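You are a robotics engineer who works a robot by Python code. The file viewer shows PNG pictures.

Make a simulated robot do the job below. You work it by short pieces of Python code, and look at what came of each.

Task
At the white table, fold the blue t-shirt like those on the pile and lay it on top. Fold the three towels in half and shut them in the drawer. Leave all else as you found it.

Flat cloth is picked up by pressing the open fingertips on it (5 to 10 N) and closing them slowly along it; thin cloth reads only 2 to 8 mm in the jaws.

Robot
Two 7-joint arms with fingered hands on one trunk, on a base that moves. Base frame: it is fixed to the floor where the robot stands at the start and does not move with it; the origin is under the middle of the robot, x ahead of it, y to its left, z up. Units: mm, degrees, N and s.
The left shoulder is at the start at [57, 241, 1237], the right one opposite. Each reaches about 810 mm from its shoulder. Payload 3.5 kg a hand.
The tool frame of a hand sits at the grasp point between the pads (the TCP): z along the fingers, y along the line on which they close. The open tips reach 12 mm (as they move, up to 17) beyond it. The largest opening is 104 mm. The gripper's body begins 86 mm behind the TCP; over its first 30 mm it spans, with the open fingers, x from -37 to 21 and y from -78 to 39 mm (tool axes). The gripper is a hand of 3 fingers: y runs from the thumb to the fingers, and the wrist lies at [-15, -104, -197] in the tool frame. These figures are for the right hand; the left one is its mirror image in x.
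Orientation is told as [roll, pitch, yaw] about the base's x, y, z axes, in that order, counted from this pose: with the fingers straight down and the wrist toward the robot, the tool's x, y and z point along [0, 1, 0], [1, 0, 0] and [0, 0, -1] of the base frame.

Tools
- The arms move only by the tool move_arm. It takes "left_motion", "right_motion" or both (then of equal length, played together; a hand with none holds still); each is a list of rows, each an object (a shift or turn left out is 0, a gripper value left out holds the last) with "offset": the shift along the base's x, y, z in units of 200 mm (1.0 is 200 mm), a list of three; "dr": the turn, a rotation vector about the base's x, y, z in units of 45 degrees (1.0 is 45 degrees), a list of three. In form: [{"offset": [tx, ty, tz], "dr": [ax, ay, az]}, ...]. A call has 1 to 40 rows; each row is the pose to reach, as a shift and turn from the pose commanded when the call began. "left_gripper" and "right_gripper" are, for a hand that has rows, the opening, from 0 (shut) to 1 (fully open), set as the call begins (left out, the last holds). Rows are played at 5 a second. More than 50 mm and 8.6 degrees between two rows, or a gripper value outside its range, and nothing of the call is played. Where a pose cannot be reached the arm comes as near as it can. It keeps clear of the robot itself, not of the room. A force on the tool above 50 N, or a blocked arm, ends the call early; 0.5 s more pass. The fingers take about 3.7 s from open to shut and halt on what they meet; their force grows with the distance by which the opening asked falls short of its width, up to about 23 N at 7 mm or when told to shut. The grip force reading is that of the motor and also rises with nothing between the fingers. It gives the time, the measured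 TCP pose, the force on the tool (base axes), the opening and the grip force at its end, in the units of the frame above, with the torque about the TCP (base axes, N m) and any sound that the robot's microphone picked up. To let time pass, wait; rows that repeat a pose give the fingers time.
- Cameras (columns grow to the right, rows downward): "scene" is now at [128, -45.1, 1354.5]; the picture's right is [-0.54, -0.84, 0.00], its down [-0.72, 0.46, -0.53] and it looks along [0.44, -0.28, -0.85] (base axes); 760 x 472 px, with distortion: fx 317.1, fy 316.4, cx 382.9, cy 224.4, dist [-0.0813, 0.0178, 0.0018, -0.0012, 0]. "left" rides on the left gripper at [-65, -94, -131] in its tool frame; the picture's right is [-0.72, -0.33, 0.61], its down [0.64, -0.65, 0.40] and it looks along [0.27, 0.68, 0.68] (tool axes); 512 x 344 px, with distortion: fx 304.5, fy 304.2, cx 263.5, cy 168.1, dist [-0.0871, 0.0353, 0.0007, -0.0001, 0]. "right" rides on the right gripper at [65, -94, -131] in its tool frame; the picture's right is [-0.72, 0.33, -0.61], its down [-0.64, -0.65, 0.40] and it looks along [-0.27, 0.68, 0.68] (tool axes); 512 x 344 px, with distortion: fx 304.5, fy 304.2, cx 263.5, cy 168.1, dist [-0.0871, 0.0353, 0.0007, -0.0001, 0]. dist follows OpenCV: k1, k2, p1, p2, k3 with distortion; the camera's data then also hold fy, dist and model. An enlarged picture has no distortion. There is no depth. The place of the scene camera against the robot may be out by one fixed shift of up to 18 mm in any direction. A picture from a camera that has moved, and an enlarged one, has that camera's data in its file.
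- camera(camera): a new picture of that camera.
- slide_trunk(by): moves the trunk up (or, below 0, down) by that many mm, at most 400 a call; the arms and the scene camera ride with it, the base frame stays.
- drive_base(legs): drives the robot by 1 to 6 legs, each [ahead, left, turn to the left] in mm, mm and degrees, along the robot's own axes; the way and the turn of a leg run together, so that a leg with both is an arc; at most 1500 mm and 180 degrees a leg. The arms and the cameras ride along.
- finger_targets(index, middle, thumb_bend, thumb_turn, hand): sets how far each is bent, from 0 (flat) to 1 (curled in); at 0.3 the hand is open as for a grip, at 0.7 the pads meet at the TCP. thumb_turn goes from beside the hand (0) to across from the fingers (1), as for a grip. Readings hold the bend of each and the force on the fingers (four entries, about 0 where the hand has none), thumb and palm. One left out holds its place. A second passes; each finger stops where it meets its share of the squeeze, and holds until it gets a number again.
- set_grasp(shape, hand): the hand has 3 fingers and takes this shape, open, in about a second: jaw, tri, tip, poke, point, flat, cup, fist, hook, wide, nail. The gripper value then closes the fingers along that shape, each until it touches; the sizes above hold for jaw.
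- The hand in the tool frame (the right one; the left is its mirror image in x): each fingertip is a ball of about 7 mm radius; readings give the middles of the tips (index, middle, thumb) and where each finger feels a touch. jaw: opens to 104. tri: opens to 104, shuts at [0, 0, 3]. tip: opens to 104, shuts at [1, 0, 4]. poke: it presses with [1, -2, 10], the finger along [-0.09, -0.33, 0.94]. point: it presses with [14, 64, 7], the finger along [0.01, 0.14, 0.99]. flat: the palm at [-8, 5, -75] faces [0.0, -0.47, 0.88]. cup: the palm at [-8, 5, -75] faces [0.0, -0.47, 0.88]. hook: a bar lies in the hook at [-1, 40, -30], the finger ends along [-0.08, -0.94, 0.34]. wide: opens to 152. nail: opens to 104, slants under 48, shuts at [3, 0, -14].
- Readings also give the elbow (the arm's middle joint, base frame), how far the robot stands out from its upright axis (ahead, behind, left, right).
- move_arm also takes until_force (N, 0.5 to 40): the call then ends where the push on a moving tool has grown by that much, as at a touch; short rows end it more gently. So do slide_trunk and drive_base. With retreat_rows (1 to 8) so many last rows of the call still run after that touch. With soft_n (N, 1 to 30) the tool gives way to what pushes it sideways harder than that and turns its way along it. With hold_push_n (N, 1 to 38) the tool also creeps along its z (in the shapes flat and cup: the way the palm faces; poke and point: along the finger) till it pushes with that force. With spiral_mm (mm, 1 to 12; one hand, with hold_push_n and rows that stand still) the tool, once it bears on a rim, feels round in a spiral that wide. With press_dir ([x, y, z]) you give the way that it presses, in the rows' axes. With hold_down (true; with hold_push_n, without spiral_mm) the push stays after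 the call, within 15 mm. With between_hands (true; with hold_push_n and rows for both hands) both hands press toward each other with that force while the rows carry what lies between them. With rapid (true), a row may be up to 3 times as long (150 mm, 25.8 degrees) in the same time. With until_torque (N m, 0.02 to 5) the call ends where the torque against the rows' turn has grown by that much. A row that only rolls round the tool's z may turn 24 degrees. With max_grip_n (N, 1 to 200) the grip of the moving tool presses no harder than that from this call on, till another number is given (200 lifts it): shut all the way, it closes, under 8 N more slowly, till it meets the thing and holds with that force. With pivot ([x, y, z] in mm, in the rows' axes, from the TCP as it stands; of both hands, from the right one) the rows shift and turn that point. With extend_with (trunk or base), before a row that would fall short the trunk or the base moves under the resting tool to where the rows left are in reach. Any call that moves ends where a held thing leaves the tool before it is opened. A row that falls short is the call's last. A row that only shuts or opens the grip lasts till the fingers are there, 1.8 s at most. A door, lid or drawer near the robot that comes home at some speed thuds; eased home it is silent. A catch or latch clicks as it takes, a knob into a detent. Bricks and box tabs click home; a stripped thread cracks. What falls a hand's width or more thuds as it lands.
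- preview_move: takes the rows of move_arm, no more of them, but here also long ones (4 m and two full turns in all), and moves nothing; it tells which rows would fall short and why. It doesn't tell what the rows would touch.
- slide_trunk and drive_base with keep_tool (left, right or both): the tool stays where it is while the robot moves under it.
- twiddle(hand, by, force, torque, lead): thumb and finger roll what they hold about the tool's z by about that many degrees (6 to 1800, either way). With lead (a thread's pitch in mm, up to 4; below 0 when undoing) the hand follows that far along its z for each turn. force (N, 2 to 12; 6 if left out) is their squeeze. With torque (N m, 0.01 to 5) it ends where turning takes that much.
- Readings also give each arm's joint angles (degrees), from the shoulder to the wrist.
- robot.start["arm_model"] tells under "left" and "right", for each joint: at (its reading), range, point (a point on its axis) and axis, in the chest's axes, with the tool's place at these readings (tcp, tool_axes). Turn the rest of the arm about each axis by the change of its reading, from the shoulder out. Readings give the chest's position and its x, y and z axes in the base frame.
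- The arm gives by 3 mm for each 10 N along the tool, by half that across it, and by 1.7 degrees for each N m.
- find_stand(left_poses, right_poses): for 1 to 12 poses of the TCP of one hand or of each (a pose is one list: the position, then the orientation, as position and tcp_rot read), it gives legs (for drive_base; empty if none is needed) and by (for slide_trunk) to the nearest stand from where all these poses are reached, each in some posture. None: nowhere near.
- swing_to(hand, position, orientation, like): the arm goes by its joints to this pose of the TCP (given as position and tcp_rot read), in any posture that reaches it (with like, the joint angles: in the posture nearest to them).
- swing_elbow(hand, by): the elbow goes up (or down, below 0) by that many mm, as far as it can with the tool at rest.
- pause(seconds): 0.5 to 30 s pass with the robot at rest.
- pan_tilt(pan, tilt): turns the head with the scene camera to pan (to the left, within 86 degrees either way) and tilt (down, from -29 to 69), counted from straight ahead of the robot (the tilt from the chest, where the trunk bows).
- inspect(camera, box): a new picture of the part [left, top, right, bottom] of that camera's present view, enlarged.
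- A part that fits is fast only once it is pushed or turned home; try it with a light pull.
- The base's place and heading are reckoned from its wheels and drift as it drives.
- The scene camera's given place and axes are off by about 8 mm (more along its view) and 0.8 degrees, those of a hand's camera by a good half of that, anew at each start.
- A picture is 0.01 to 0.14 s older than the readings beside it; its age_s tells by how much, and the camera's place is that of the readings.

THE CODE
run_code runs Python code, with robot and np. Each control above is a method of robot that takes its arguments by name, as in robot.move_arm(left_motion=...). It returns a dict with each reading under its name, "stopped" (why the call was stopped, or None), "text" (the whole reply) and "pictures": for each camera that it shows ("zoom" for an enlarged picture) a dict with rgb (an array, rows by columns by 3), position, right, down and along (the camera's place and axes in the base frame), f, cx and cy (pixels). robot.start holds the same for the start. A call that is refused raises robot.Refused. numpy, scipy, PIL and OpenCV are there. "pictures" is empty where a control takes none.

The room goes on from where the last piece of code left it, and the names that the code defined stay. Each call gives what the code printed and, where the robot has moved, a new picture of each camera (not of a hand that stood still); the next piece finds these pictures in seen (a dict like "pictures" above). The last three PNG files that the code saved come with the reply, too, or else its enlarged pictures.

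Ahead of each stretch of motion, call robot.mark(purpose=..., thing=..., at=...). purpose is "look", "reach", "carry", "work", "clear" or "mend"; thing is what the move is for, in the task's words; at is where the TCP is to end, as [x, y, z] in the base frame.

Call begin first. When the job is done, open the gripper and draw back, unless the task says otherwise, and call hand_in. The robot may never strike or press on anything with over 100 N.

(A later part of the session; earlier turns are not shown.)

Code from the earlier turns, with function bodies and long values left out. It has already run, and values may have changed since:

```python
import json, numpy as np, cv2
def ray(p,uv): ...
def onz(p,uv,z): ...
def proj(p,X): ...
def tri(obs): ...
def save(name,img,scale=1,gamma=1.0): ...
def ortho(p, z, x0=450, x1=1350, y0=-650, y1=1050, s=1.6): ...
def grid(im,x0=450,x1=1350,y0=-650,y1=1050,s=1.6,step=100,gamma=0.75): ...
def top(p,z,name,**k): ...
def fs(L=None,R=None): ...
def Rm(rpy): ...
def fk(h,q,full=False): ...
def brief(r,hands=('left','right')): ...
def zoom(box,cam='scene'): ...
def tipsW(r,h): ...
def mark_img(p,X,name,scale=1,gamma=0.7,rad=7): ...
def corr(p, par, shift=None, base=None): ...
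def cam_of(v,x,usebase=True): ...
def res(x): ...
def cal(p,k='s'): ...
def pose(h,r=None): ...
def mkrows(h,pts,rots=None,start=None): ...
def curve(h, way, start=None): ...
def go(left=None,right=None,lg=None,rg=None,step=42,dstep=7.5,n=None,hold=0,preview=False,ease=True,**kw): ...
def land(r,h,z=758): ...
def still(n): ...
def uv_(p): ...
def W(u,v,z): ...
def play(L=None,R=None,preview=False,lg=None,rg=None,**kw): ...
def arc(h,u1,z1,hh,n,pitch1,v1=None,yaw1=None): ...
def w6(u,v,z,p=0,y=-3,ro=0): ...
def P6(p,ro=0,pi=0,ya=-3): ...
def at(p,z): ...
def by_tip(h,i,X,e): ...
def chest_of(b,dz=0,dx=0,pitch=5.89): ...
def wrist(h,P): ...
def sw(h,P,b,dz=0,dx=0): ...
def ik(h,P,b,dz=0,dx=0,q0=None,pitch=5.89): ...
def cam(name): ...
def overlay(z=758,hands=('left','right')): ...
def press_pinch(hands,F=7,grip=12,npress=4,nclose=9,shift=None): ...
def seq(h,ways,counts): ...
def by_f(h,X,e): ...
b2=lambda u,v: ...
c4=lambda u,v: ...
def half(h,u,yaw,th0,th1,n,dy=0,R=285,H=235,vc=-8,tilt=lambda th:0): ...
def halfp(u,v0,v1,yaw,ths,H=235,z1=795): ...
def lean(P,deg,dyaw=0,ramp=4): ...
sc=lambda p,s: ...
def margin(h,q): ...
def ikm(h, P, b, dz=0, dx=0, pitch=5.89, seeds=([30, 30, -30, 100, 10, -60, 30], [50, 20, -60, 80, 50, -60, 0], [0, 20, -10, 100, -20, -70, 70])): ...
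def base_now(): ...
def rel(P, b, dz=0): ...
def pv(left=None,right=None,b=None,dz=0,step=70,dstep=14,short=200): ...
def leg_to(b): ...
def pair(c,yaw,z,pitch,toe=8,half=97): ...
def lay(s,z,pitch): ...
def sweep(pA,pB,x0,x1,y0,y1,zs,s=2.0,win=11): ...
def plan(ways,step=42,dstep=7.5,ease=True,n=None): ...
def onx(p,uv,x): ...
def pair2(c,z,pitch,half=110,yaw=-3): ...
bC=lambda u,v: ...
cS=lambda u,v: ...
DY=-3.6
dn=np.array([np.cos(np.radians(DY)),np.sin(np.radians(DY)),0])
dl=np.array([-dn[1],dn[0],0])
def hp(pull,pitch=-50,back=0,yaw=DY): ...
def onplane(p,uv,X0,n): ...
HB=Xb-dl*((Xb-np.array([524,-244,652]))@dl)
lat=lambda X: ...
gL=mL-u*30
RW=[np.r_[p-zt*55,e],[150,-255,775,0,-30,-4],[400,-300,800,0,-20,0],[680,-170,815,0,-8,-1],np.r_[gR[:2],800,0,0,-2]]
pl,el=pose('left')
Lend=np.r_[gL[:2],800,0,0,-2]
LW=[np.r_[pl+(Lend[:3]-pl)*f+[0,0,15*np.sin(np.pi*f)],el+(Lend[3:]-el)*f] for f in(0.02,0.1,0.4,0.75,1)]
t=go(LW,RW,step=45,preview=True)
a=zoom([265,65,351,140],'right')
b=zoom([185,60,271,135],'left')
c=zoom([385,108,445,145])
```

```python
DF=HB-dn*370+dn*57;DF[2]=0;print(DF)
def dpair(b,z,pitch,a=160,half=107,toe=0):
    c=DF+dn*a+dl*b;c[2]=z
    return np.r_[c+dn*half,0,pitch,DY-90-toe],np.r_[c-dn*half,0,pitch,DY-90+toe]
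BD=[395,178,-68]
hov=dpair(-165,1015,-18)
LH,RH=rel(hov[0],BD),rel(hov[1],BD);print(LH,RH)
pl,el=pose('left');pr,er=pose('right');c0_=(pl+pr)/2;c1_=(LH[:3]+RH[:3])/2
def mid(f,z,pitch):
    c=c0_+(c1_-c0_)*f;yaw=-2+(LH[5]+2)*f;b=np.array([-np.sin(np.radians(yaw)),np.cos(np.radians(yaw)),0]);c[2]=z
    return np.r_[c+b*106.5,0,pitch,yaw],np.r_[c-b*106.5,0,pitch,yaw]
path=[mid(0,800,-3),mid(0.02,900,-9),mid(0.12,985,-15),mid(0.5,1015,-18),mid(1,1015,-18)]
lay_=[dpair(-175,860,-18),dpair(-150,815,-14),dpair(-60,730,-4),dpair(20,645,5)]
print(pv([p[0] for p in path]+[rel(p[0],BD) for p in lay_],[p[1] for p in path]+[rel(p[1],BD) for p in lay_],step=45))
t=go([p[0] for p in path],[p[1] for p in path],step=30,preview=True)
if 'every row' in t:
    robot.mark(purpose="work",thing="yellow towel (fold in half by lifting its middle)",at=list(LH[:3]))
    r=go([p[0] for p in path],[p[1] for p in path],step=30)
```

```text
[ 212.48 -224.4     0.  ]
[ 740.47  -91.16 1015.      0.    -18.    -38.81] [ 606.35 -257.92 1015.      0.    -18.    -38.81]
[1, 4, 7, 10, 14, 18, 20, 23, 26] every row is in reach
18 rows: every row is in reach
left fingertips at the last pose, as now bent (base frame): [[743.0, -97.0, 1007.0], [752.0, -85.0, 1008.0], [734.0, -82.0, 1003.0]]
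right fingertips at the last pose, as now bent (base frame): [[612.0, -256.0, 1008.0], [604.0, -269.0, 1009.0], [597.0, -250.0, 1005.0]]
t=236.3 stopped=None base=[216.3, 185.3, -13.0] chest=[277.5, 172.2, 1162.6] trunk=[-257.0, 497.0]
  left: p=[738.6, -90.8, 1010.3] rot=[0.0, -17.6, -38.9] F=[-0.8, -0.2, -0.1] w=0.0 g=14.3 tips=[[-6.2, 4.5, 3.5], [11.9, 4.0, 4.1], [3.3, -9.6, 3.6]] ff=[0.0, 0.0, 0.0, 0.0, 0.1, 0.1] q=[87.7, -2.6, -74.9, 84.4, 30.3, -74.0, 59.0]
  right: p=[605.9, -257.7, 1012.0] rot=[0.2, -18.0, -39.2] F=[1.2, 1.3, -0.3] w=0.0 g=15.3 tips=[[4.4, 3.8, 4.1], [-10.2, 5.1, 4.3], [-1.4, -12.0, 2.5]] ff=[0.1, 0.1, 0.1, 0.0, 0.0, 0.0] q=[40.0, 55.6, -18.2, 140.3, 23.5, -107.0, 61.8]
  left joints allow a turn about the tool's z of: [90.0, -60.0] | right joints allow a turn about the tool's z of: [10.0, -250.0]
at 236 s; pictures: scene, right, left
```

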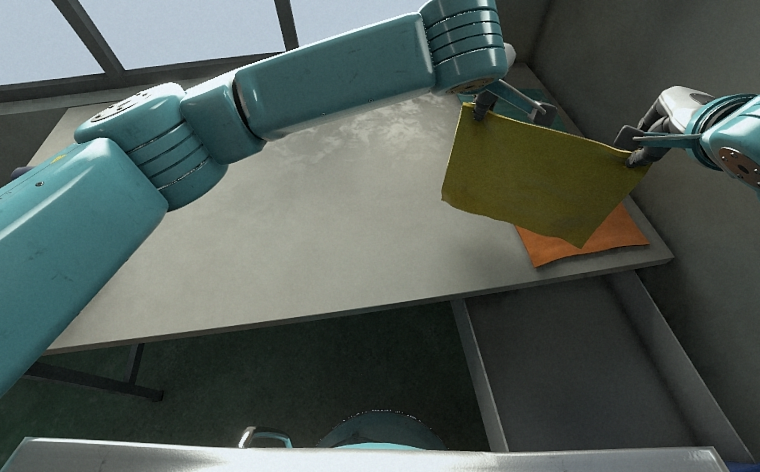

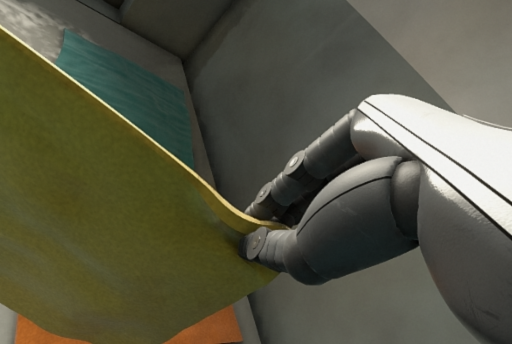

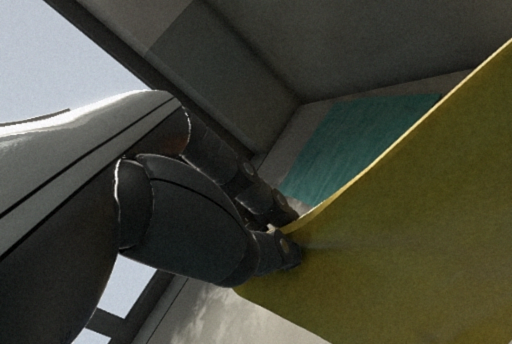

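```python
robot.mark(purpose="carry",thing="yellow towel",at=list(hov[0][:3]))
r=brief(robot.drive_base(legs=[leg_to(BD)]));print(base_now(),r['right_elbow'],r['left_elbow'])
S12=cal(cam('scene'));top(S12,712,'a.png',x0=100,x1=900,y0=-560,y1=100,s=1.0,step=50,gamma=0.55)
```

```text
t=239.2 stopped=None base=[390.7, 174.1, -69.3] chest=[412.9, 121.9, 1162.6] trunk=[-257.0, 497.0]
  left: p=[454.6, -407.9, 1010.8] rot=[-0.1, -17.6, -94.7] F=[-0.8, 0.0, 0.7] w=0.0 g=15.4 tips=[[-6.2, 3.3, 5.2], [11.9, 4.0, 4.1], [1.2, -9.2, 4.1]] ff=[0.0, 0.1, 0.0, 0.0, 0.0, 0.0] q=[87.8, -2.6, -74.8, 84.4, 30.3, -73.9, 59.0]
  right: p=[241.3, -391.3, 1011.8] rot=[0.1, -17.9, -95.0] F=[1.7, -0.3, 0.2] w=0.0 g=15.1 tips=[[4.4, 3.8, 4.1], [-10.2, 5.1, 4.3], [-2.4, -11.2, 3.3]] ff=[0.1, 0.1, 0.1, 0.1, 0.1, 0.0] q=[40.0, 55.6, -18.3, 140.2, 23.5, -107.0, 61.7]
[392.56 175.15 -69.09] [8.0, -176.0, 1020.0] [711.0, -101.0, 1106.0]
at 239 s; pictures: scene, right, left, a.png
```

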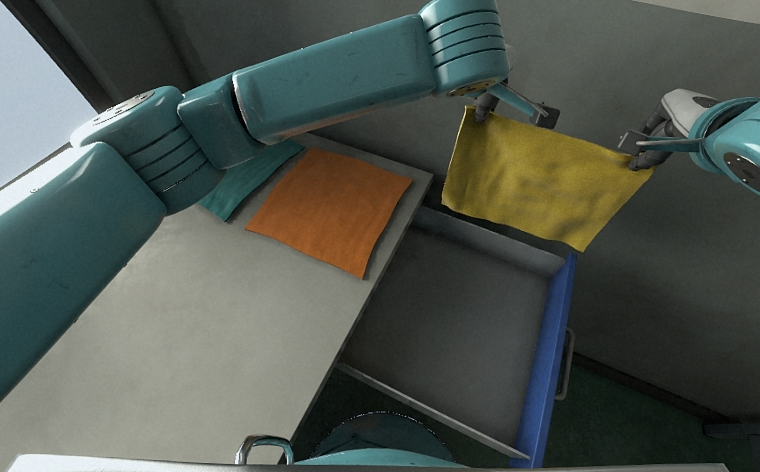

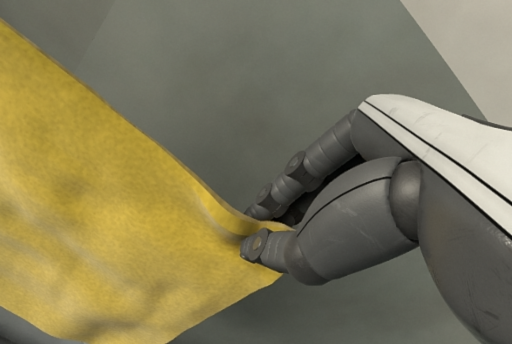

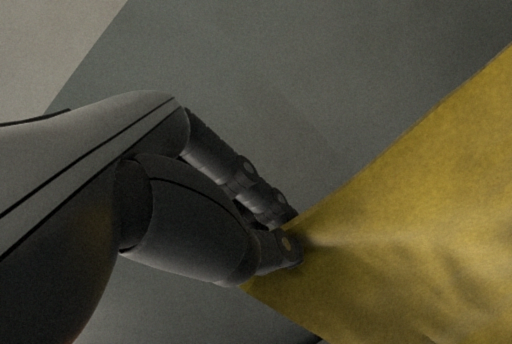

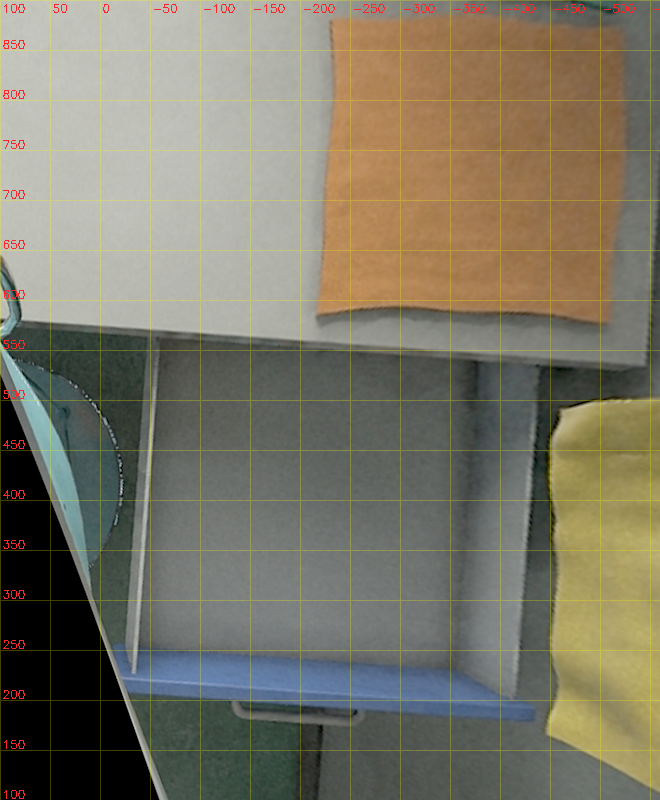

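```python
DF=np.array([214,-224.2,0.])
print(onplane(S12,[(442,202),(583,251),(500,225)],[348,-402,0],dl))
path=[dpair(-143,950,-14,a=163),dpair(-146,890,-12,a=163),dpair(-163,845,-10,a=163),dpair(-138,808,-8,a=163),dpair(-62,738,-3,a=163),dpair(5,680,2,a=163),dpair(32,651,4,a=163)]
t=go([p[0] for p in path],[p[1] for p in path],step=24,preview=True)
if 'every row' in t:
    robot.mark(purpose="carry",thing="yellow towel (into the drawer)",at=list(path[-1][0][:3]))
    r=go([p[0] for p in path],[p[1] for p in path],step=24)
    S12=cal(cam('scene'));top(S12,634,'a.png',x0=150,x1=650,y0=-480,y1=20,s=0.7,step=50,gamma=0.55)
```

```text
[[ 484.9 -410.6  777. ]
 [ 199.3 -392.6  781.2]
 [ 359.5 -402.7  769.7]]
20 rows: every row is in reach
left fingertips at the last pose, as now bent (base frame): [[479.0, -213.0, 646.0], [497.0, -214.0, 647.0], [487.0, -199.0, 648.0]]
right fingertips at the last pose, as now bent (base frame): [[277.0, -199.0, 647.0], [262.0, -199.0, 646.0], [271.0, -184.0, 649.0]]
t=244.3 stopped=None base=[390.5, 174.2, -69.2] chest=[412.6, 121.8, 1162.4] trunk=[-257.0, 497.0]
  left: p=[485.0, -208.9, 650.7] rot=[0.1, 3.8, -93.4] F=[-0.9, 0.0, -0.1] w=0.0 g=15.2 tips=[[-6.2, 3.3, 5.2], [12.1, 3.3, 3.5], [1.4, -11.2, 3.9]] ff=[0.0, 0.0, 0.0, 0.1, 0.0, 0.1] q=[54.0, 10.0, -98.2, 88.7, 11.1, -64.2, 75.1]
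  right: p=[272.0, -195.7, 650.7] rot=[-0.3, 3.9, -93.5] F=[0.8, -0.2, 0.0] w=0.0 g=14.9 tips=[[4.9, 3.0, 3.7], [-10.2, 5.1, 4.3], [-2.3, -12.1, 3.4]] ff=[0.1, 0.0, 0.1, 0.0, 0.0, 0.0] q=[-3.3, 42.8, -44.2, 121.3, -14.4, -75.9, 84.4]
  left joints allow a turn about the tool's z of: [50.0, -70.0] | right joints allow a turn about the tool's z of: [80.0, -80.0]
at 244 s; pictures: scene, right, left, a.png
```

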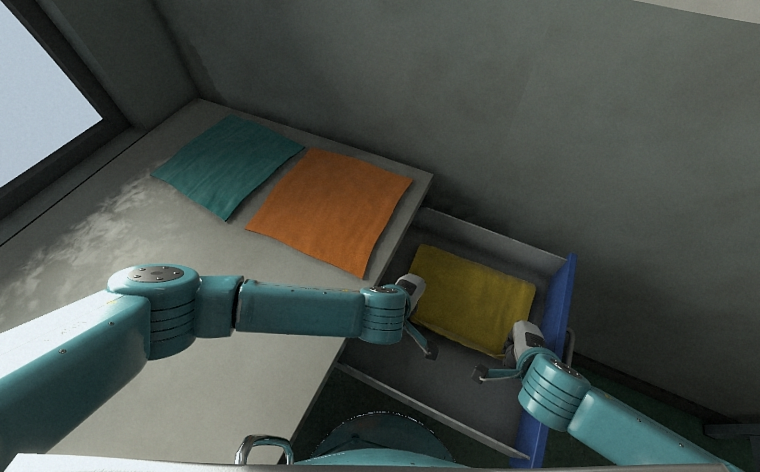

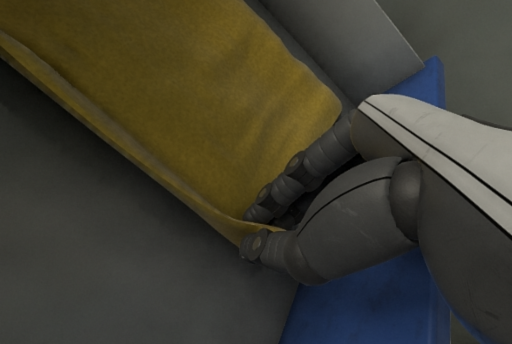

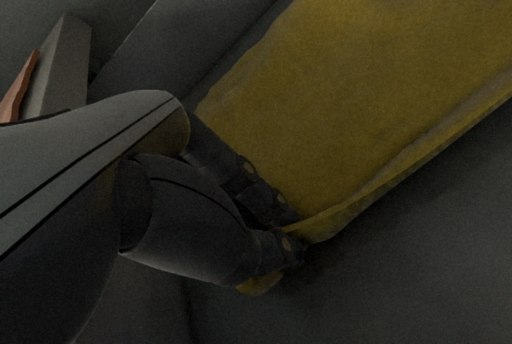

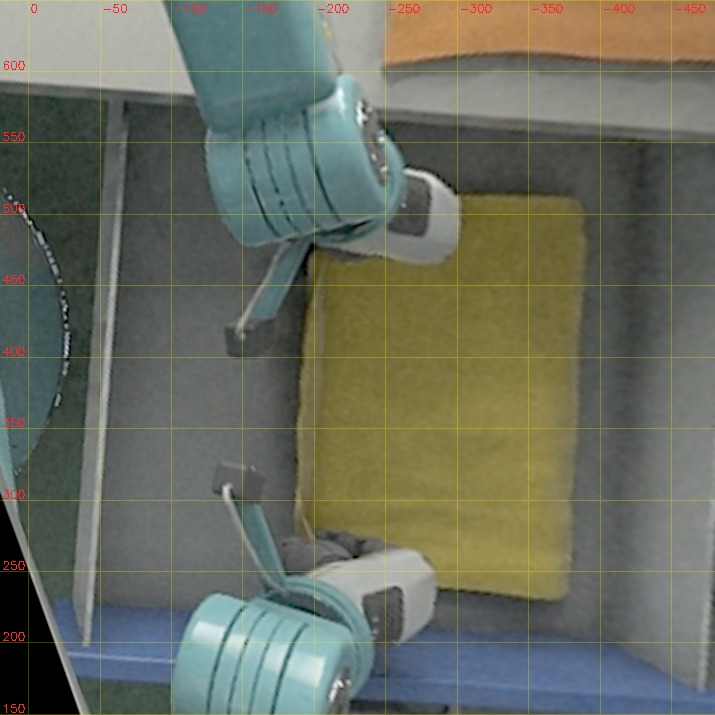

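```python
a=zoom([270,50,370,160],'right');b=zoom([160,20,300,150],'left');c=zoom([400,232,550,330])
save('a.png',a['rgb'],1.5,0.55);save('b.png',b['rgb'],1.5,0.5);save('c.png',c['rgb'],1.2,0.5)
```

```text
at 244 s; pictures: a.png, b.png, c.png
```

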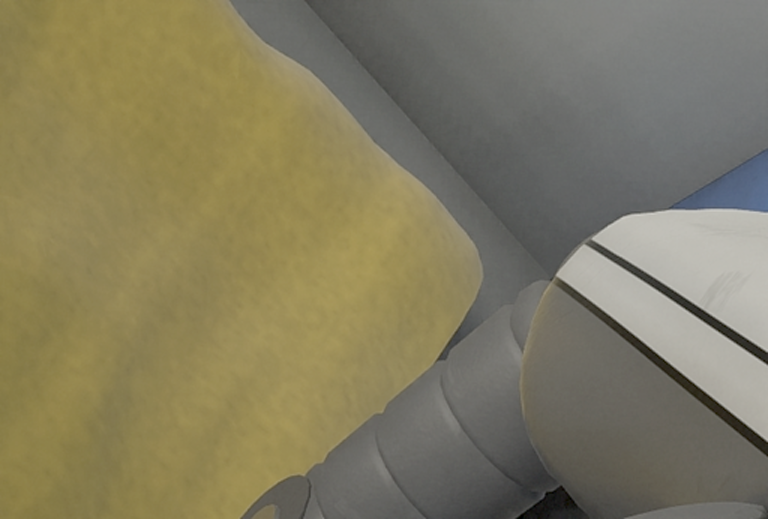

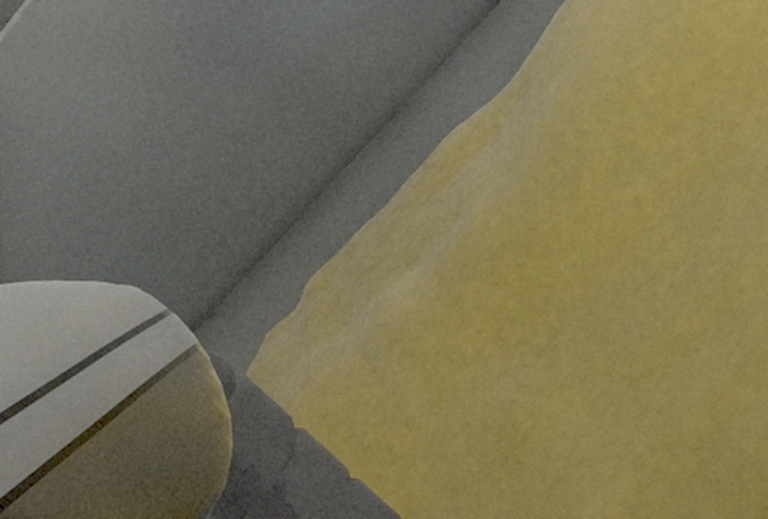

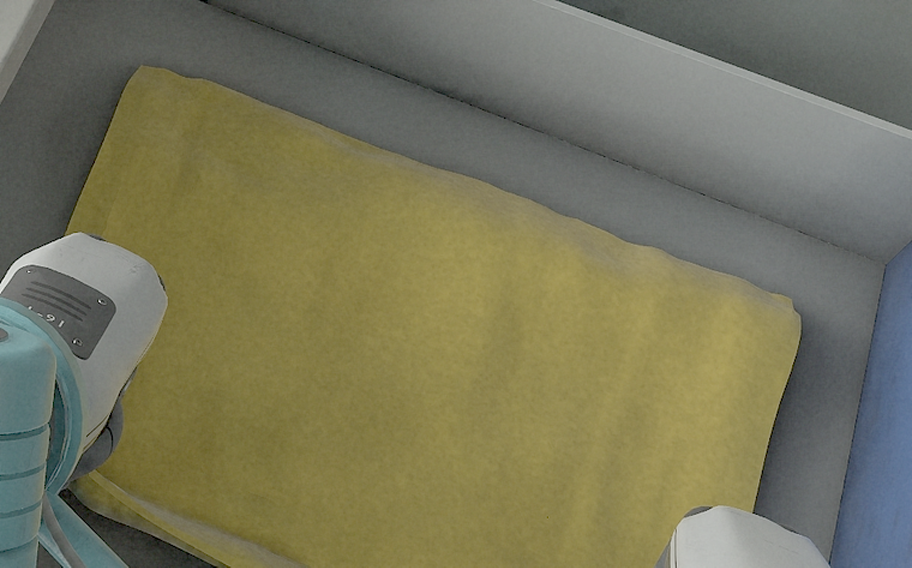

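```python
Cz=cal(c);Rz_=cal(zoom([30,0,370,240],'right'),'r');Lz_=cal(zoom([180,0,512,240],'left'),'l')
def hmap(pA,pB,x0,x1,y0,y1,zs,s=1.5,win=15,stride=12,thr=0.5):
    Z,q=sweep(pA,pB,x0,x1,y0,y1,zs,s,win)
    for i in range(6,Z.shape[0],stride):
        print(f'{x1-i*s:5.0f}',' '.join(f'{Z[i,j]:4.0f}' if q[i,j]>thr else '   .' for j in range(6,Z.shape[1],stride)))
    print('     ',' '.join(f'{y1-j*s:4.0f}' for j in range(6,Z.shape[1],stride)))
hmap(Rz_,Lz_,230,520,-420,-190,np.arange(618,670,1.))
hmap(Cz,Rz_,230,420,-420,-190,np.arange(618,670,1.))
```

```text
511    .    .    .    .    .    .    .    .    .    .    .    .    .
  493    .    .    .    .    .    .    .    .    .    .    .    .    .
  475    .    .    .    .    .    .    .    .    .    .    .    .    .
  457    .    .    .    .    .    .    .    .    .    .    .    .    .
  439    .    .    .    .    .    .    .    .    .    .    .    .    .
  421    .    .    .    .    .    .    .    .    .    .    .    .    .
  403  635  621    .    .    .    .    .    .    .  618    .    .    .
  385  633  621  637  637  635    .    .    .    .    .    .    .    .
  367  628  618  637  638  635  638  634    .    .    .    .    .    .
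  349    .  618  635  659  654  647  642  635  629  624  619    .    .
  331    .    .    .    .  656  650    .  635  630  625  619    .    .
  313    .    .    .    .    .    .    .    .    .    .    .    .    .
  295    .    .    .    .    .    .    .    .    .    .    .    .    .
  277    .    .    .    .    .    .    .    .    .    .    .    .    .
  259    .    .    .    .    .    .    .    .    .    .    .    .    .
  241    .    .    .    .    .    .    .    .    .    .    .    .    .
      -199 -217 -235 -253 -271 -289 -307 -325 -343 -361 -379 -397 -415
  411  630  624  642  637    .    .    .    .    .    .    .    .    .
  393    .    .  638  638    .    .    .    .    .    .    .    .    .
  375    .    .    .  638  635  638    .    .    .    .    .    .    .
  357    .    .    .  637  637  638  639  642  627  638    .    .    .
  339    .    .    .  638  639  638  638  643  628  638  636    .  627
  321    .    .    .  657  639  636  637  638  642  636  651    .  626
  303    .    .    .    .  637  636  635  636  618  634  633    .  626
  285    .    .    .    .  637  635  634  639  639  634  650    .  625
  267    .    .    .    .    .    .  637  639  642  636  649    .  665
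  249    .    .    .    .    .    .    .  640  640  639  649    .  654
  231    .    .    .    .    .    .    .  640  641  642  649    .  652
      -199 -217 -235 -253 -271 -289 -307 -325 -343 -361 -379 -397 -415
at 244 s; pictures: 420_zoom.png, 421_zoom.png
```

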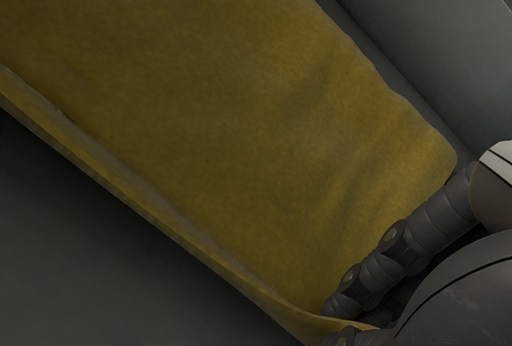

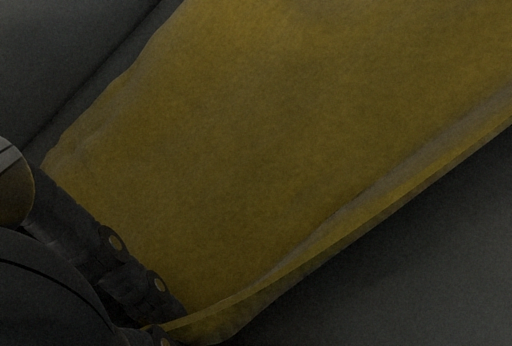

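```python
bs=[32,34,40,47,54,64,76,84];zs=[649,648,649,651,653,655,657,660];pt=[4,4,5,6,8,10,11,12]
P=[dpair(b,z,p,a=163) for b,z,p in zip(bs,zs,pt)]+[dpair(80,680,10,a=163),dpair(55,715,6,a=163),dpair(15,745,2,a=163),dpair(-28,765,0,a=163),dpair(-50,772,0,a=163)]
t=play([p[0] for p in P],[p[1] for p in P],preview=True)
if 'every row' in t:
    robot.mark(purpose="clear",thing="yellow towel",at=list(P[-1][0][:3]))
    r=play([p[0] for p in P],[p[1] for p in P],lg=0.46,rg=0.46)
    S12=cal(cam('scene'));top(S12,756,'a.png',x0=500,x1=1250,y0=-560,y1=-100,s=0.8,step=50,gamma=0.7)
```

```text
every row is in reach
left fingertips at the last pose, as now bent (base frame): [[474.0, -295.0, 767.0], [492.0, -295.0, 768.0], [482.0, -281.0, 768.0]]
right fingertips at the last pose, as now bent (base frame): [[271.0, -280.0, 768.0], [256.0, -281.0, 768.0], [265.0, -265.0, 769.0]]
t=248.0 stopped=None base=[390.5, 174.2, -69.2] chest=[412.5, 121.9, 1162.7] trunk=[-257.0, 497.0]
  left: p=[480.7, -291.4, 771.4] rot=[0.0, 0.0, -93.7] F=[0.5, 1.0, 0.1] w=48.2 g=0.0 tips=[[-5.5, 31.5, 4.1], [12.1, 30.9, 4.1], [0.4, -32.5, 3.2]] ff=[0.0, 0.0, 0.0, 0.1, 0.1, 0.1] q=[66.8, 6.8, -89.6, 91.5, 23.8, -70.7, 67.3]
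  right: p=[266.7, -276.6, 771.7] rot=[0.4, 0.3, -93.5] F=[0.2, 0.0, 0.5] w=47.0 g=0.2 tips=[[5.6, 30.7, 3.8], [-11.6, 30.9, 4.7], [0.5, -33.0, 3.1]] ff=[0.0, 0.1, 0.0, 0.1, 0.1, 0.0] q=[7.3, 50.1, -32.9, 135.1, 3.5, -88.5, 75.3]
  left joints allow a turn about the tool's z of: [110.0, -80.0] | right joints allow a turn about the tool's z of: [30.0, -270.0]
at 248 s; pictures: scene, right, left, a.png
```

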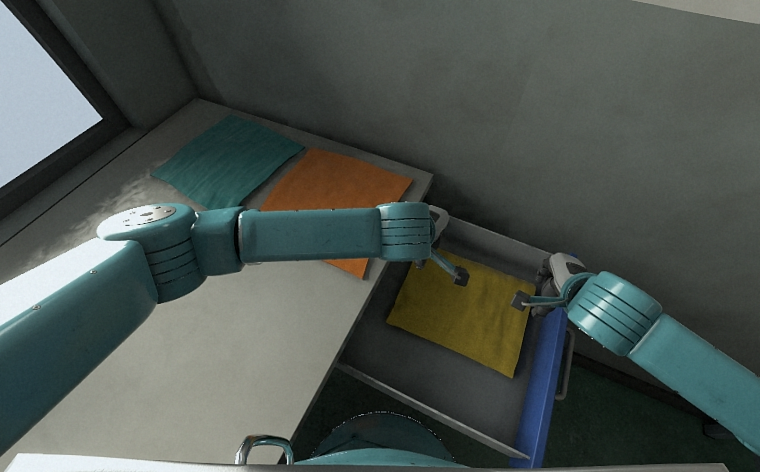

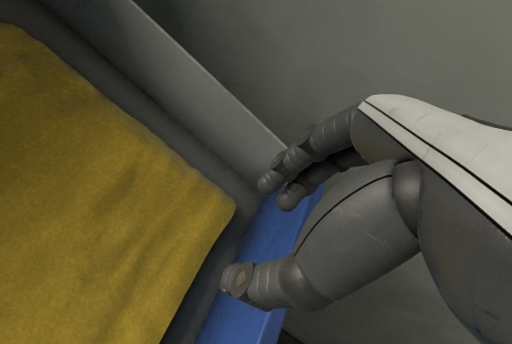

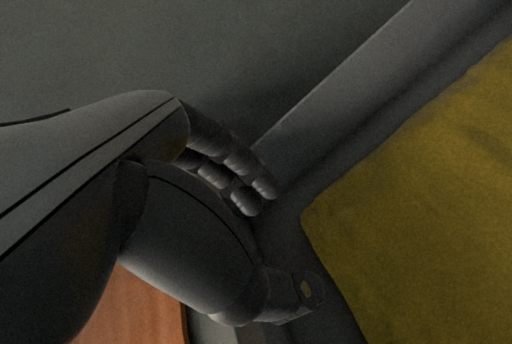

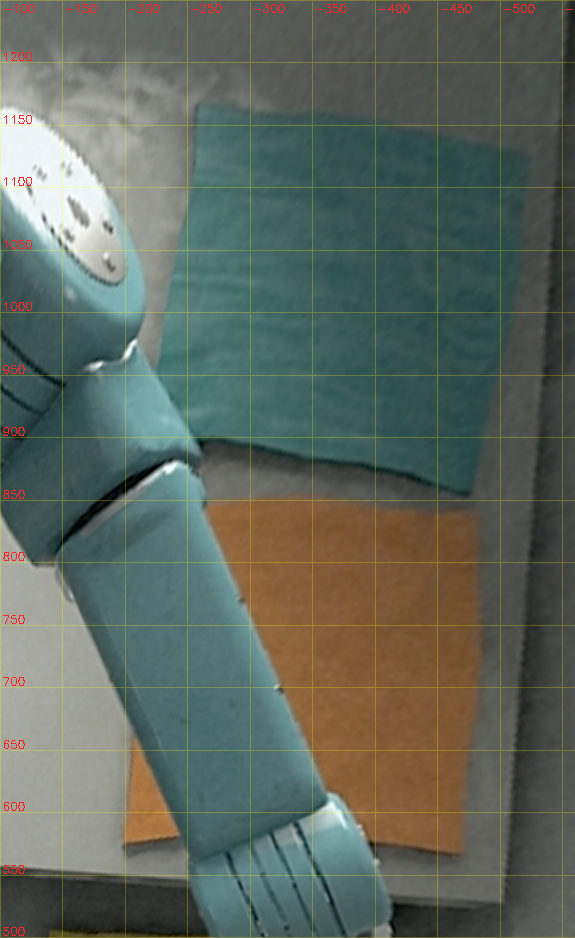

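```python
OC=onz(S12,[(245.5,229),(308,147),(412,180),(363,279)],756);print(OC)
mF=(OC[0]+OC[1])/2;mN=(OC[2]+OC[3])/2;u=(mF-mN)/np.linalg.norm(mF-mN);yw=np.degrees(np.arctan2(u[1],u[0]));print(mF,mN,yw)
gL=mF-u*30;gR=mN+u*36
LW=[[540,-305,815,0,0,-93],np.r_[gL[:2],800,0,0,yw-90]];RW=[[330,-320,805,0,-3,-93],np.r_[gR[:2],800,0,0,yw-90]]
t=go(LW,RW,preview=True)
print(pv(LW+[np.r_[gL[:2],764,0,0,yw-90]],RW+[np.r_[gR[:2],764,0,0,yw-90]]))
if 'every row' in t:
    robot.mark(purpose="reach",thing="orange towel (middle line)",at=list(LW[-1][:3]))
    r=go(LW,RW);overlay(757)
```

```text
[[ 844.3 -211.5  756. ]
 [ 845.9 -477.4  756. ]
 [ 567.7 -465.3  756. ]
 [ 573.1 -198.7  756. ]]
[ 845.1  -344.45  756.  ] [ 570.4 -332.   756. ] -2.59499321988897
10 rows: every row is in reach
left fingertips at the last pose, as now bent (base frame): [[808.0, -374.0, 797.0], [825.0, -375.0, 797.0], [817.0, -311.0, 798.0]]
right fingertips at the last pose, as now bent (base frame): [[611.0, -365.0, 797.0], [594.0, -364.0, 797.0], [608.0, -301.0, 797.0]]
[2, 6, 7] every row is in reach
t=251.0 stopped=None base=[390.5, 174.2, -69.2] chest=[412.5, 121.9, 1162.8] trunk=[-257.0, 497.0]
  left: p=[814.5, -343.4, 800.1] rot=[-0.1, -0.1, -92.8] F=[1.1, 0.7, 0.3] w=48.2 g=0.1 tips=[[-5.5, 31.5, 4.1], [12.1, 30.9, 4.1], [0.4, -32.5, 3.2]] ff=[0.0, 0.0, 0.0, 0.0, 0.0, 0.1] q=[76.2, 38.2, -82.8, 74.4, 62.8, -42.3, 19.0]
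  right: p=[606.0, -334.2, 800.0] rot=[0.0, -0.3, -92.9] F=[0.1, -0.3, 0.2] w=47.0 g=0.0 tips=[[5.6, 30.7, 3.8], [-11.6, 30.9, 4.7], [0.5, -33.0, 3.1]] ff=[0.1, 0.1, 0.1, 0.0, 0.1, 0.0] q=[54.2, -5.9, -58.6, 74.1, -2.0, -96.3, 77.4]
  left joints allow a turn about the tool's z of: [50.0, -110.0] | right joints allow a turn about the tool's z of: [40.0, -130.0]
at 251 s; pictures: scene, right, left, left.png, right.png
```

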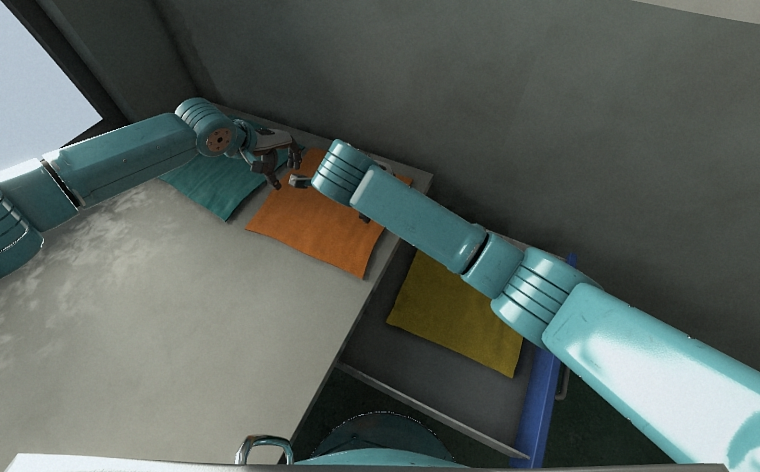

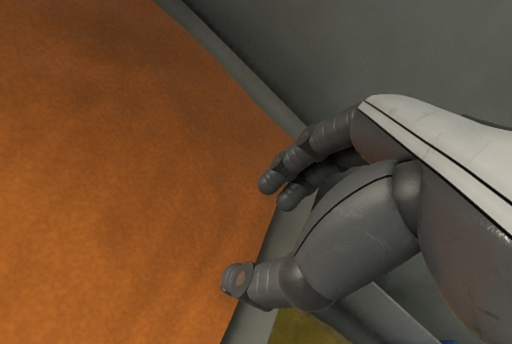

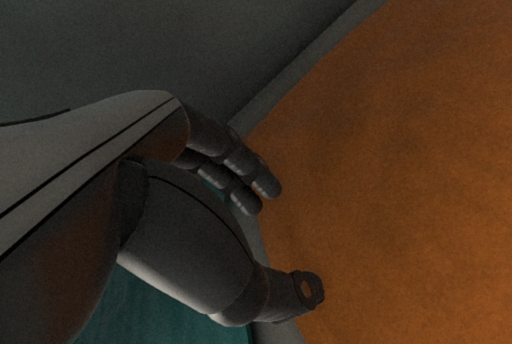

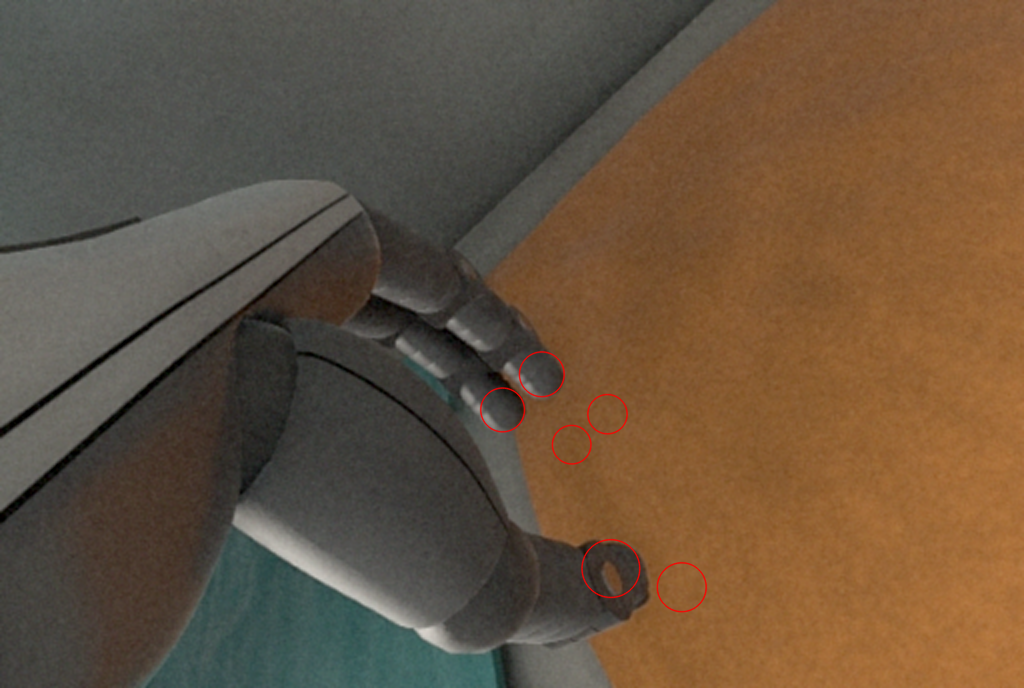

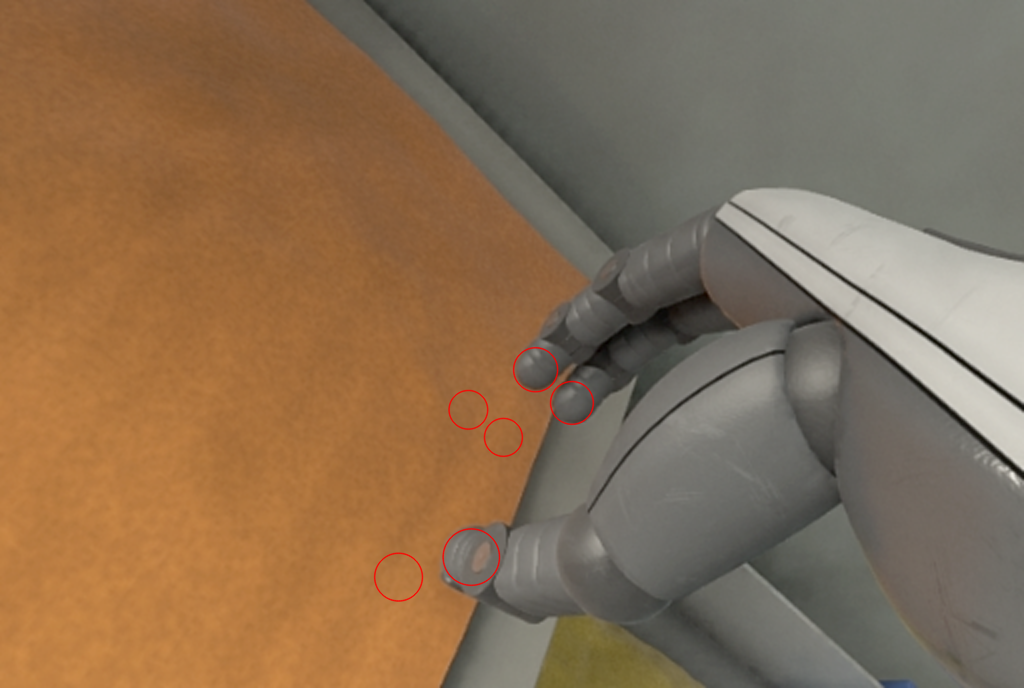

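```python
Lc=cal(cam('left'),'l');Rc=cal(cam('right'),'r')
print(onz(Lc,[(246,137),(310,68),(385,3)],756).tolist(),onz(Rc,[(296,139),(230,78),(155,2)],756).tolist())
robot.mark(purpose="reach",thing="orange towel (middle line)",at=[818,-344,765])
r=go([[818,-344,768,0,0,yw-90]],[[606,-334.5,768,0,0,yw-90]],step=20)
robot.mark(purpose="work",thing="orange towel (pinch the middle line)",at=[818,-344,764])
r=press_pinch(('left','right'),F=7,grip=15,npress=5,nclose=6)
YZ=cal(zoom([370,235,560,390]));top(YZ,637,'a.png',x0=180,x1=580,y0=-450,y1=0,s=0.6,step=50,gamma=0.55)
```

```text
[[818.8, -480.5, 756.0], [731.1, -485.7, 756.0], [649.3, -475.9, 756.0]] [[578.2, -474.2, 756.0], [665.1, -477.0, 756.0], [756.6, -488.3, 756.0]]
t=252.2 stopped=None base=[390.5, 174.2, -69.2] chest=[412.6, 121.9, 1162.4] trunk=[-257.0, 497.0]
  left: p=[818.1, -343.2, 768.5] rot=[0.4, 0.2, -92.3] F=[0.7, 0.7, 0.8] w=48.2 g=0.0 tips=[[-5.5, 31.5, 4.1], [12.1, 30.9, 4.1], [0.4, -32.5, 3.2]] ff=[0.1, 0.0, 0.0, 0.0, 0.0, 0.0] q=[73.6, 36.2, -83.5, 69.9, 61.7, -39.0, 18.1]
  right: p=[606.1, -334.1, 768.3] rot=[-0.2, 0.2, -92.4] F=[-0.1, 0.0, 0.3] w=47.0 g=0.0 tips=[[5.6, 30.7, 3.8], [-11.6, 30.9, 4.7], [0.5, -33.0, 3.1]] ff=[0.1, 0.1, 0.0, 0.1, 0.0, 0.1] q=[56.7, -4.1, -66.2, 69.6, 4.1, -91.3, 83.4]
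  left joints allow a turn about the tool's z of: [40.0, -100.0] | right joints allow a turn about the tool's z of: [40.0, -130.0]
t=253.7 stopped=None base=[390.5, 174.2, -69.2] chest=[412.1, 122.7, 1162.5] trunk=[-257.0, 497.0]
  left: p=[818.0, -344.3, 763.8] rot=[0.4, -0.1, -92.3] F=[1.8, 1.8, 6.2] w=47.8 g=0.1 tips=[[-6.6, 29.9, 4.7], [11.0, 30.0, 4.0], [-1.0, -32.5, 2.0]] ff=[0.0, 0.0, 0.0, 0.0, 0.0, 0.0] q=[73.0, 35.6, -83.3, 68.8, 61.5, -38.0, 17.7]
  right: p=[606.1, -334.7, 764.1] rot=[-0.2, -0.1, -92.4] F=[-1.0, 0.1, 6.6] w=48.0 g=0.1 tips=[[5.6, 30.7, 3.8], [-11.6, 31.7, 3.4], [-0.1, -32.3, 3.3]] ff=[0.0, 0.0, 0.1, 0.1, 0.0, 0.1] q=[56.4, -4.4, -66.3, 68.6, 3.6, -90.4, 83.6]
  left joints allow a turn about the tool's z of: [10.0, -100.0] | right joints allow a turn about the tool's z of: [40.0, -130.0]
t=257.3 stopped=None base=[390.5, 174.2, -69.2] chest=[412.0, 122.8, 1162.5] trunk=[-257.0, 497.0]
  left: p=[816.6, -344.2, 764.2] rot=[0.2, 0.0, -92.3] F=[-1.3, 1.8, 6.9] w=0.0 g=15.4 tips=[[-3.3, 3.1, 3.9], [11.8, 4.1, 4.2], [2.7, -13.0, 2.9]] ff=[0.0, 0.1, 0.0, 0.0, 0.0, 0.0] q=[73.0, 35.5, -83.3, 68.8, 61.9, -38.2, 17.5]
  right: p=[607.0, -334.1, 764.8] rot=[0.0, 0.1, -92.4] F=[0.8, 0.6, 6.8] w=0.0 g=15.1 tips=[[8.4, 4.8, 4.6], [-11.7, 2.9, 4.2], [0.0, -13.3, 2.6]] ff=[0.0, 0.0, 0.0, 0.1, 0.0, 0.1] q=[56.4, -4.4, -66.2, 68.7, 3.7, -90.3, 83.6]
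  left joints allow a turn about the tool's z of: [40.0, -100.0] | right joints allow a turn about the tool's z of: [40.0, -130.0]
at 257 s; pictures: scene, right, left, a.png
```

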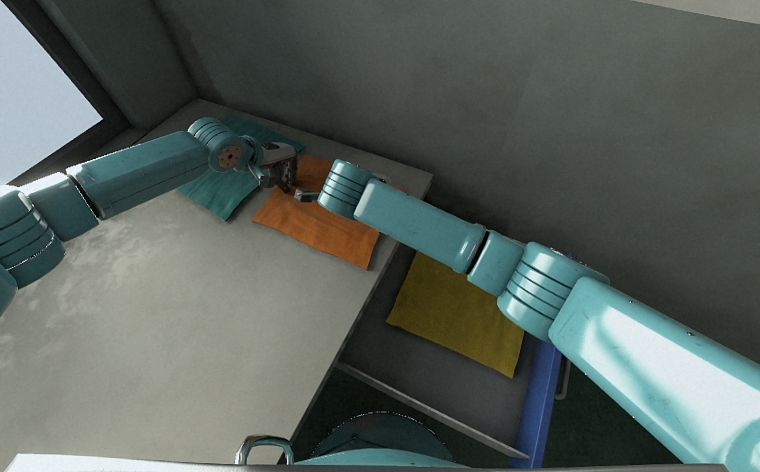

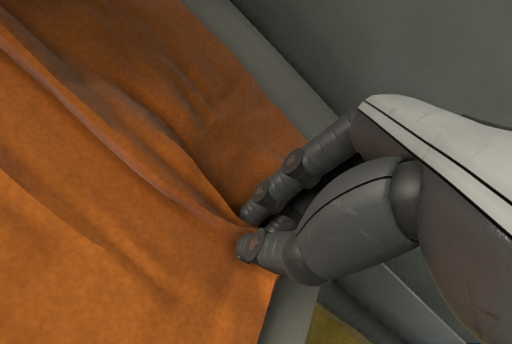

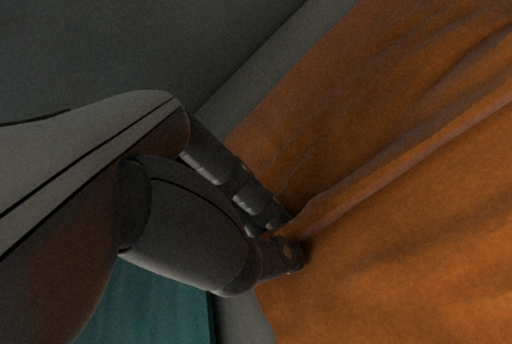

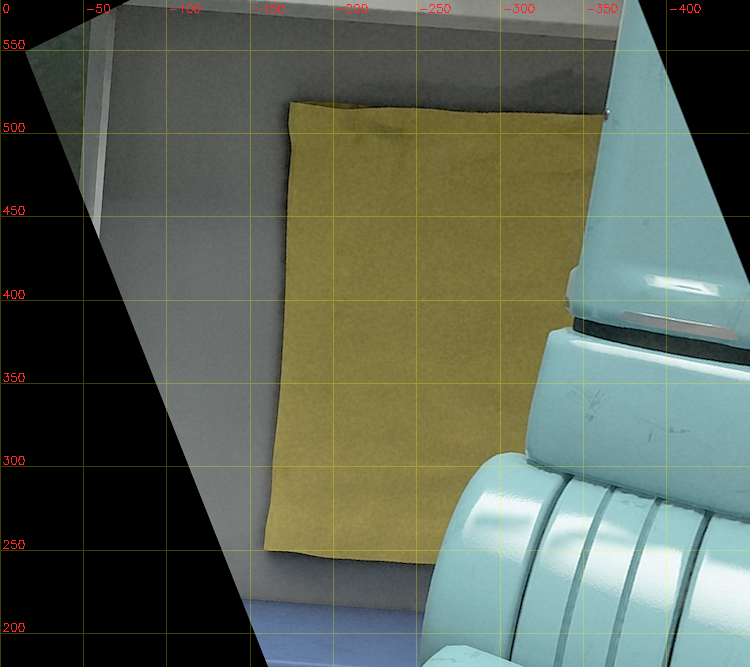

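```python
pl,el=pose('left');pr,er=pose('right');hf=np.linalg.norm(pl-pr)/2+1;print(hf)
def up(dz,dx,pitch): return np.r_[pl+[dx,0,dz],0,pitch,el[2]],np.r_[pr+[dx-1.5,0,dz],0,pitch,er[2]]
for pt in (-8,-14,-20):
    path=[up(30,0,-2),up(95,-3,pt/2),up(140,-60,pt),dpair(-105,900,pt,a=290,half=hf),dpair(-112,835,pt,a=163,half=hf)]
    rest=[dpair(-105,775,-6,a=163,half=hf),dpair(-60,740,-3,a=163,half=hf),dpair(28,662,4,a=163,half=hf)]
    s=pv([p[0] for p in path+rest],[p[1] for p in path+rest],step=40);print(pt,s)
    if 'every row' in s: break
if 'every row' in s:
    robot.mark(purpose="work",thing="orange towel (fold in half by lifting its middle)",at=list(path[2][0][:3]))
    r=go([p[0] for p in path[:3]],[p[1] for p in path[:3]],step=30)
    Za=cal(zoom([230,90,450,260]));save('a.png',Za['rgb'],1.2,0.55)
```

```text
105.92203057508944
-8 [1, 3, 5, 9, 13, 15, 17, 20] every row is in reach
t=259.2 stopped=None base=[390.5, 174.2, -69.2] chest=[412.6, 121.9, 1162.8] trunk=[-257.0, 497.0]
  left: p=[756.7, -343.1, 900.2] rot=[-0.3, -7.6, -92.4] F=[-2.6, 1.3, 0.6] w=0.0 g=14.9 tips=[[-3.3, 3.1, 3.9], [11.6, 3.1, 4.8], [2.5, -10.8, 3.9]] ff=[0.1, 0.1, 0.0, 0.0, 0.0, 0.0] q=[80.3, 42.3, -77.6, 95.6, 51.2, -52.2, 36.9]
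  right: p=[544.9, -334.4, 901.2] rot=[-0.2, -7.8, -92.3] F=[3.1, -0.1, -0.1] w=0.0 g=14.9 tips=[[7.1, 4.2, 4.5], [-10.0, 4.5, 4.1], [-0.2, -11.4, 3.1]] ff=[0.0, 0.1, 0.1, 0.0, 0.0, 0.1] q=[67.0, 9.2, -68.7, 101.1, 11.8, -113.1, 85.7]
  left joints allow a turn about the tool's z of: [90.0, -140.0] | right joints allow a turn about the tool's z of: [90.0, -210.0]
at 259 s; pictures: scene, right, left, a.png
```

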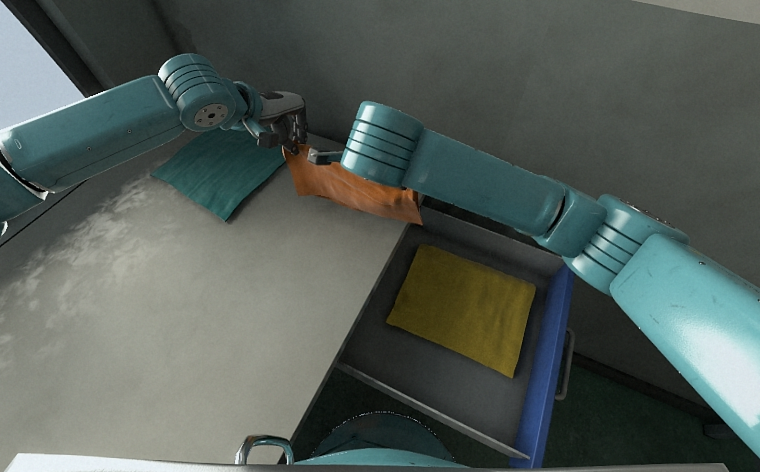

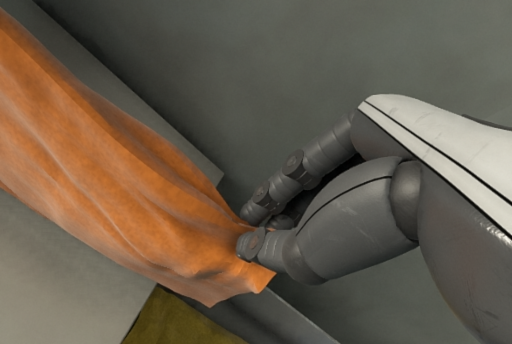

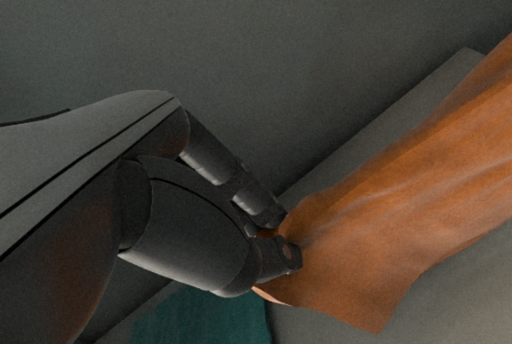

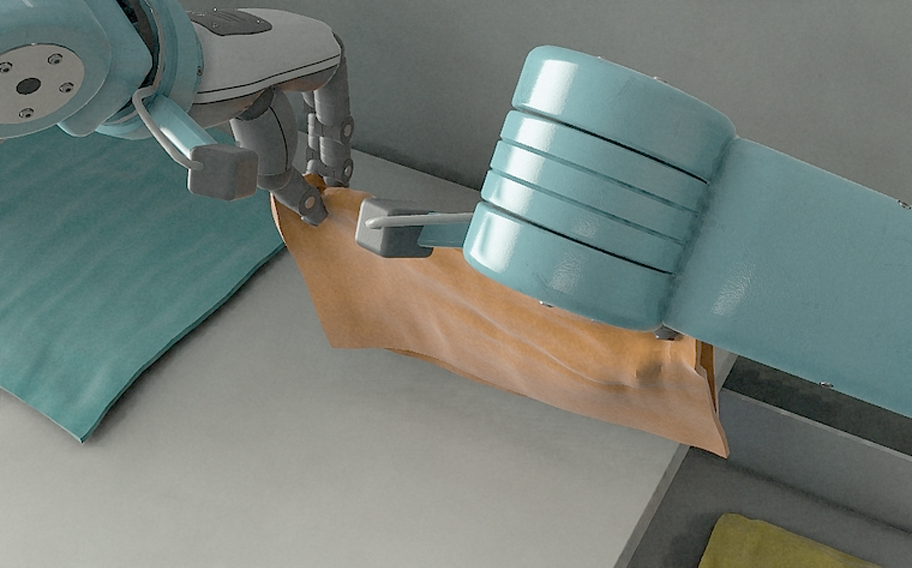

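```python
a=zoom([130,170,330,330],'right');b=zoom([220,160,440,344],'left')
save('a.png',a['rgb'],2,0.75);save('b.png',b['rgb'],2,0.55)
print(tri([(Za,sc((332,347),1.2)),(cal(cam('left'),'l'),(378,334))]),tri([(Za,sc((728,457),1.2)),(cal(cam('right'),'r'),(210,307))]))
```

```text
(array([ 764.2, -308.9,  796.6]), [4.1, 4.1]) (array([ 503.1, -331.6,  786.6]), [1.5, 1.5])
at 261 s; pictures: a.png, b.png
```

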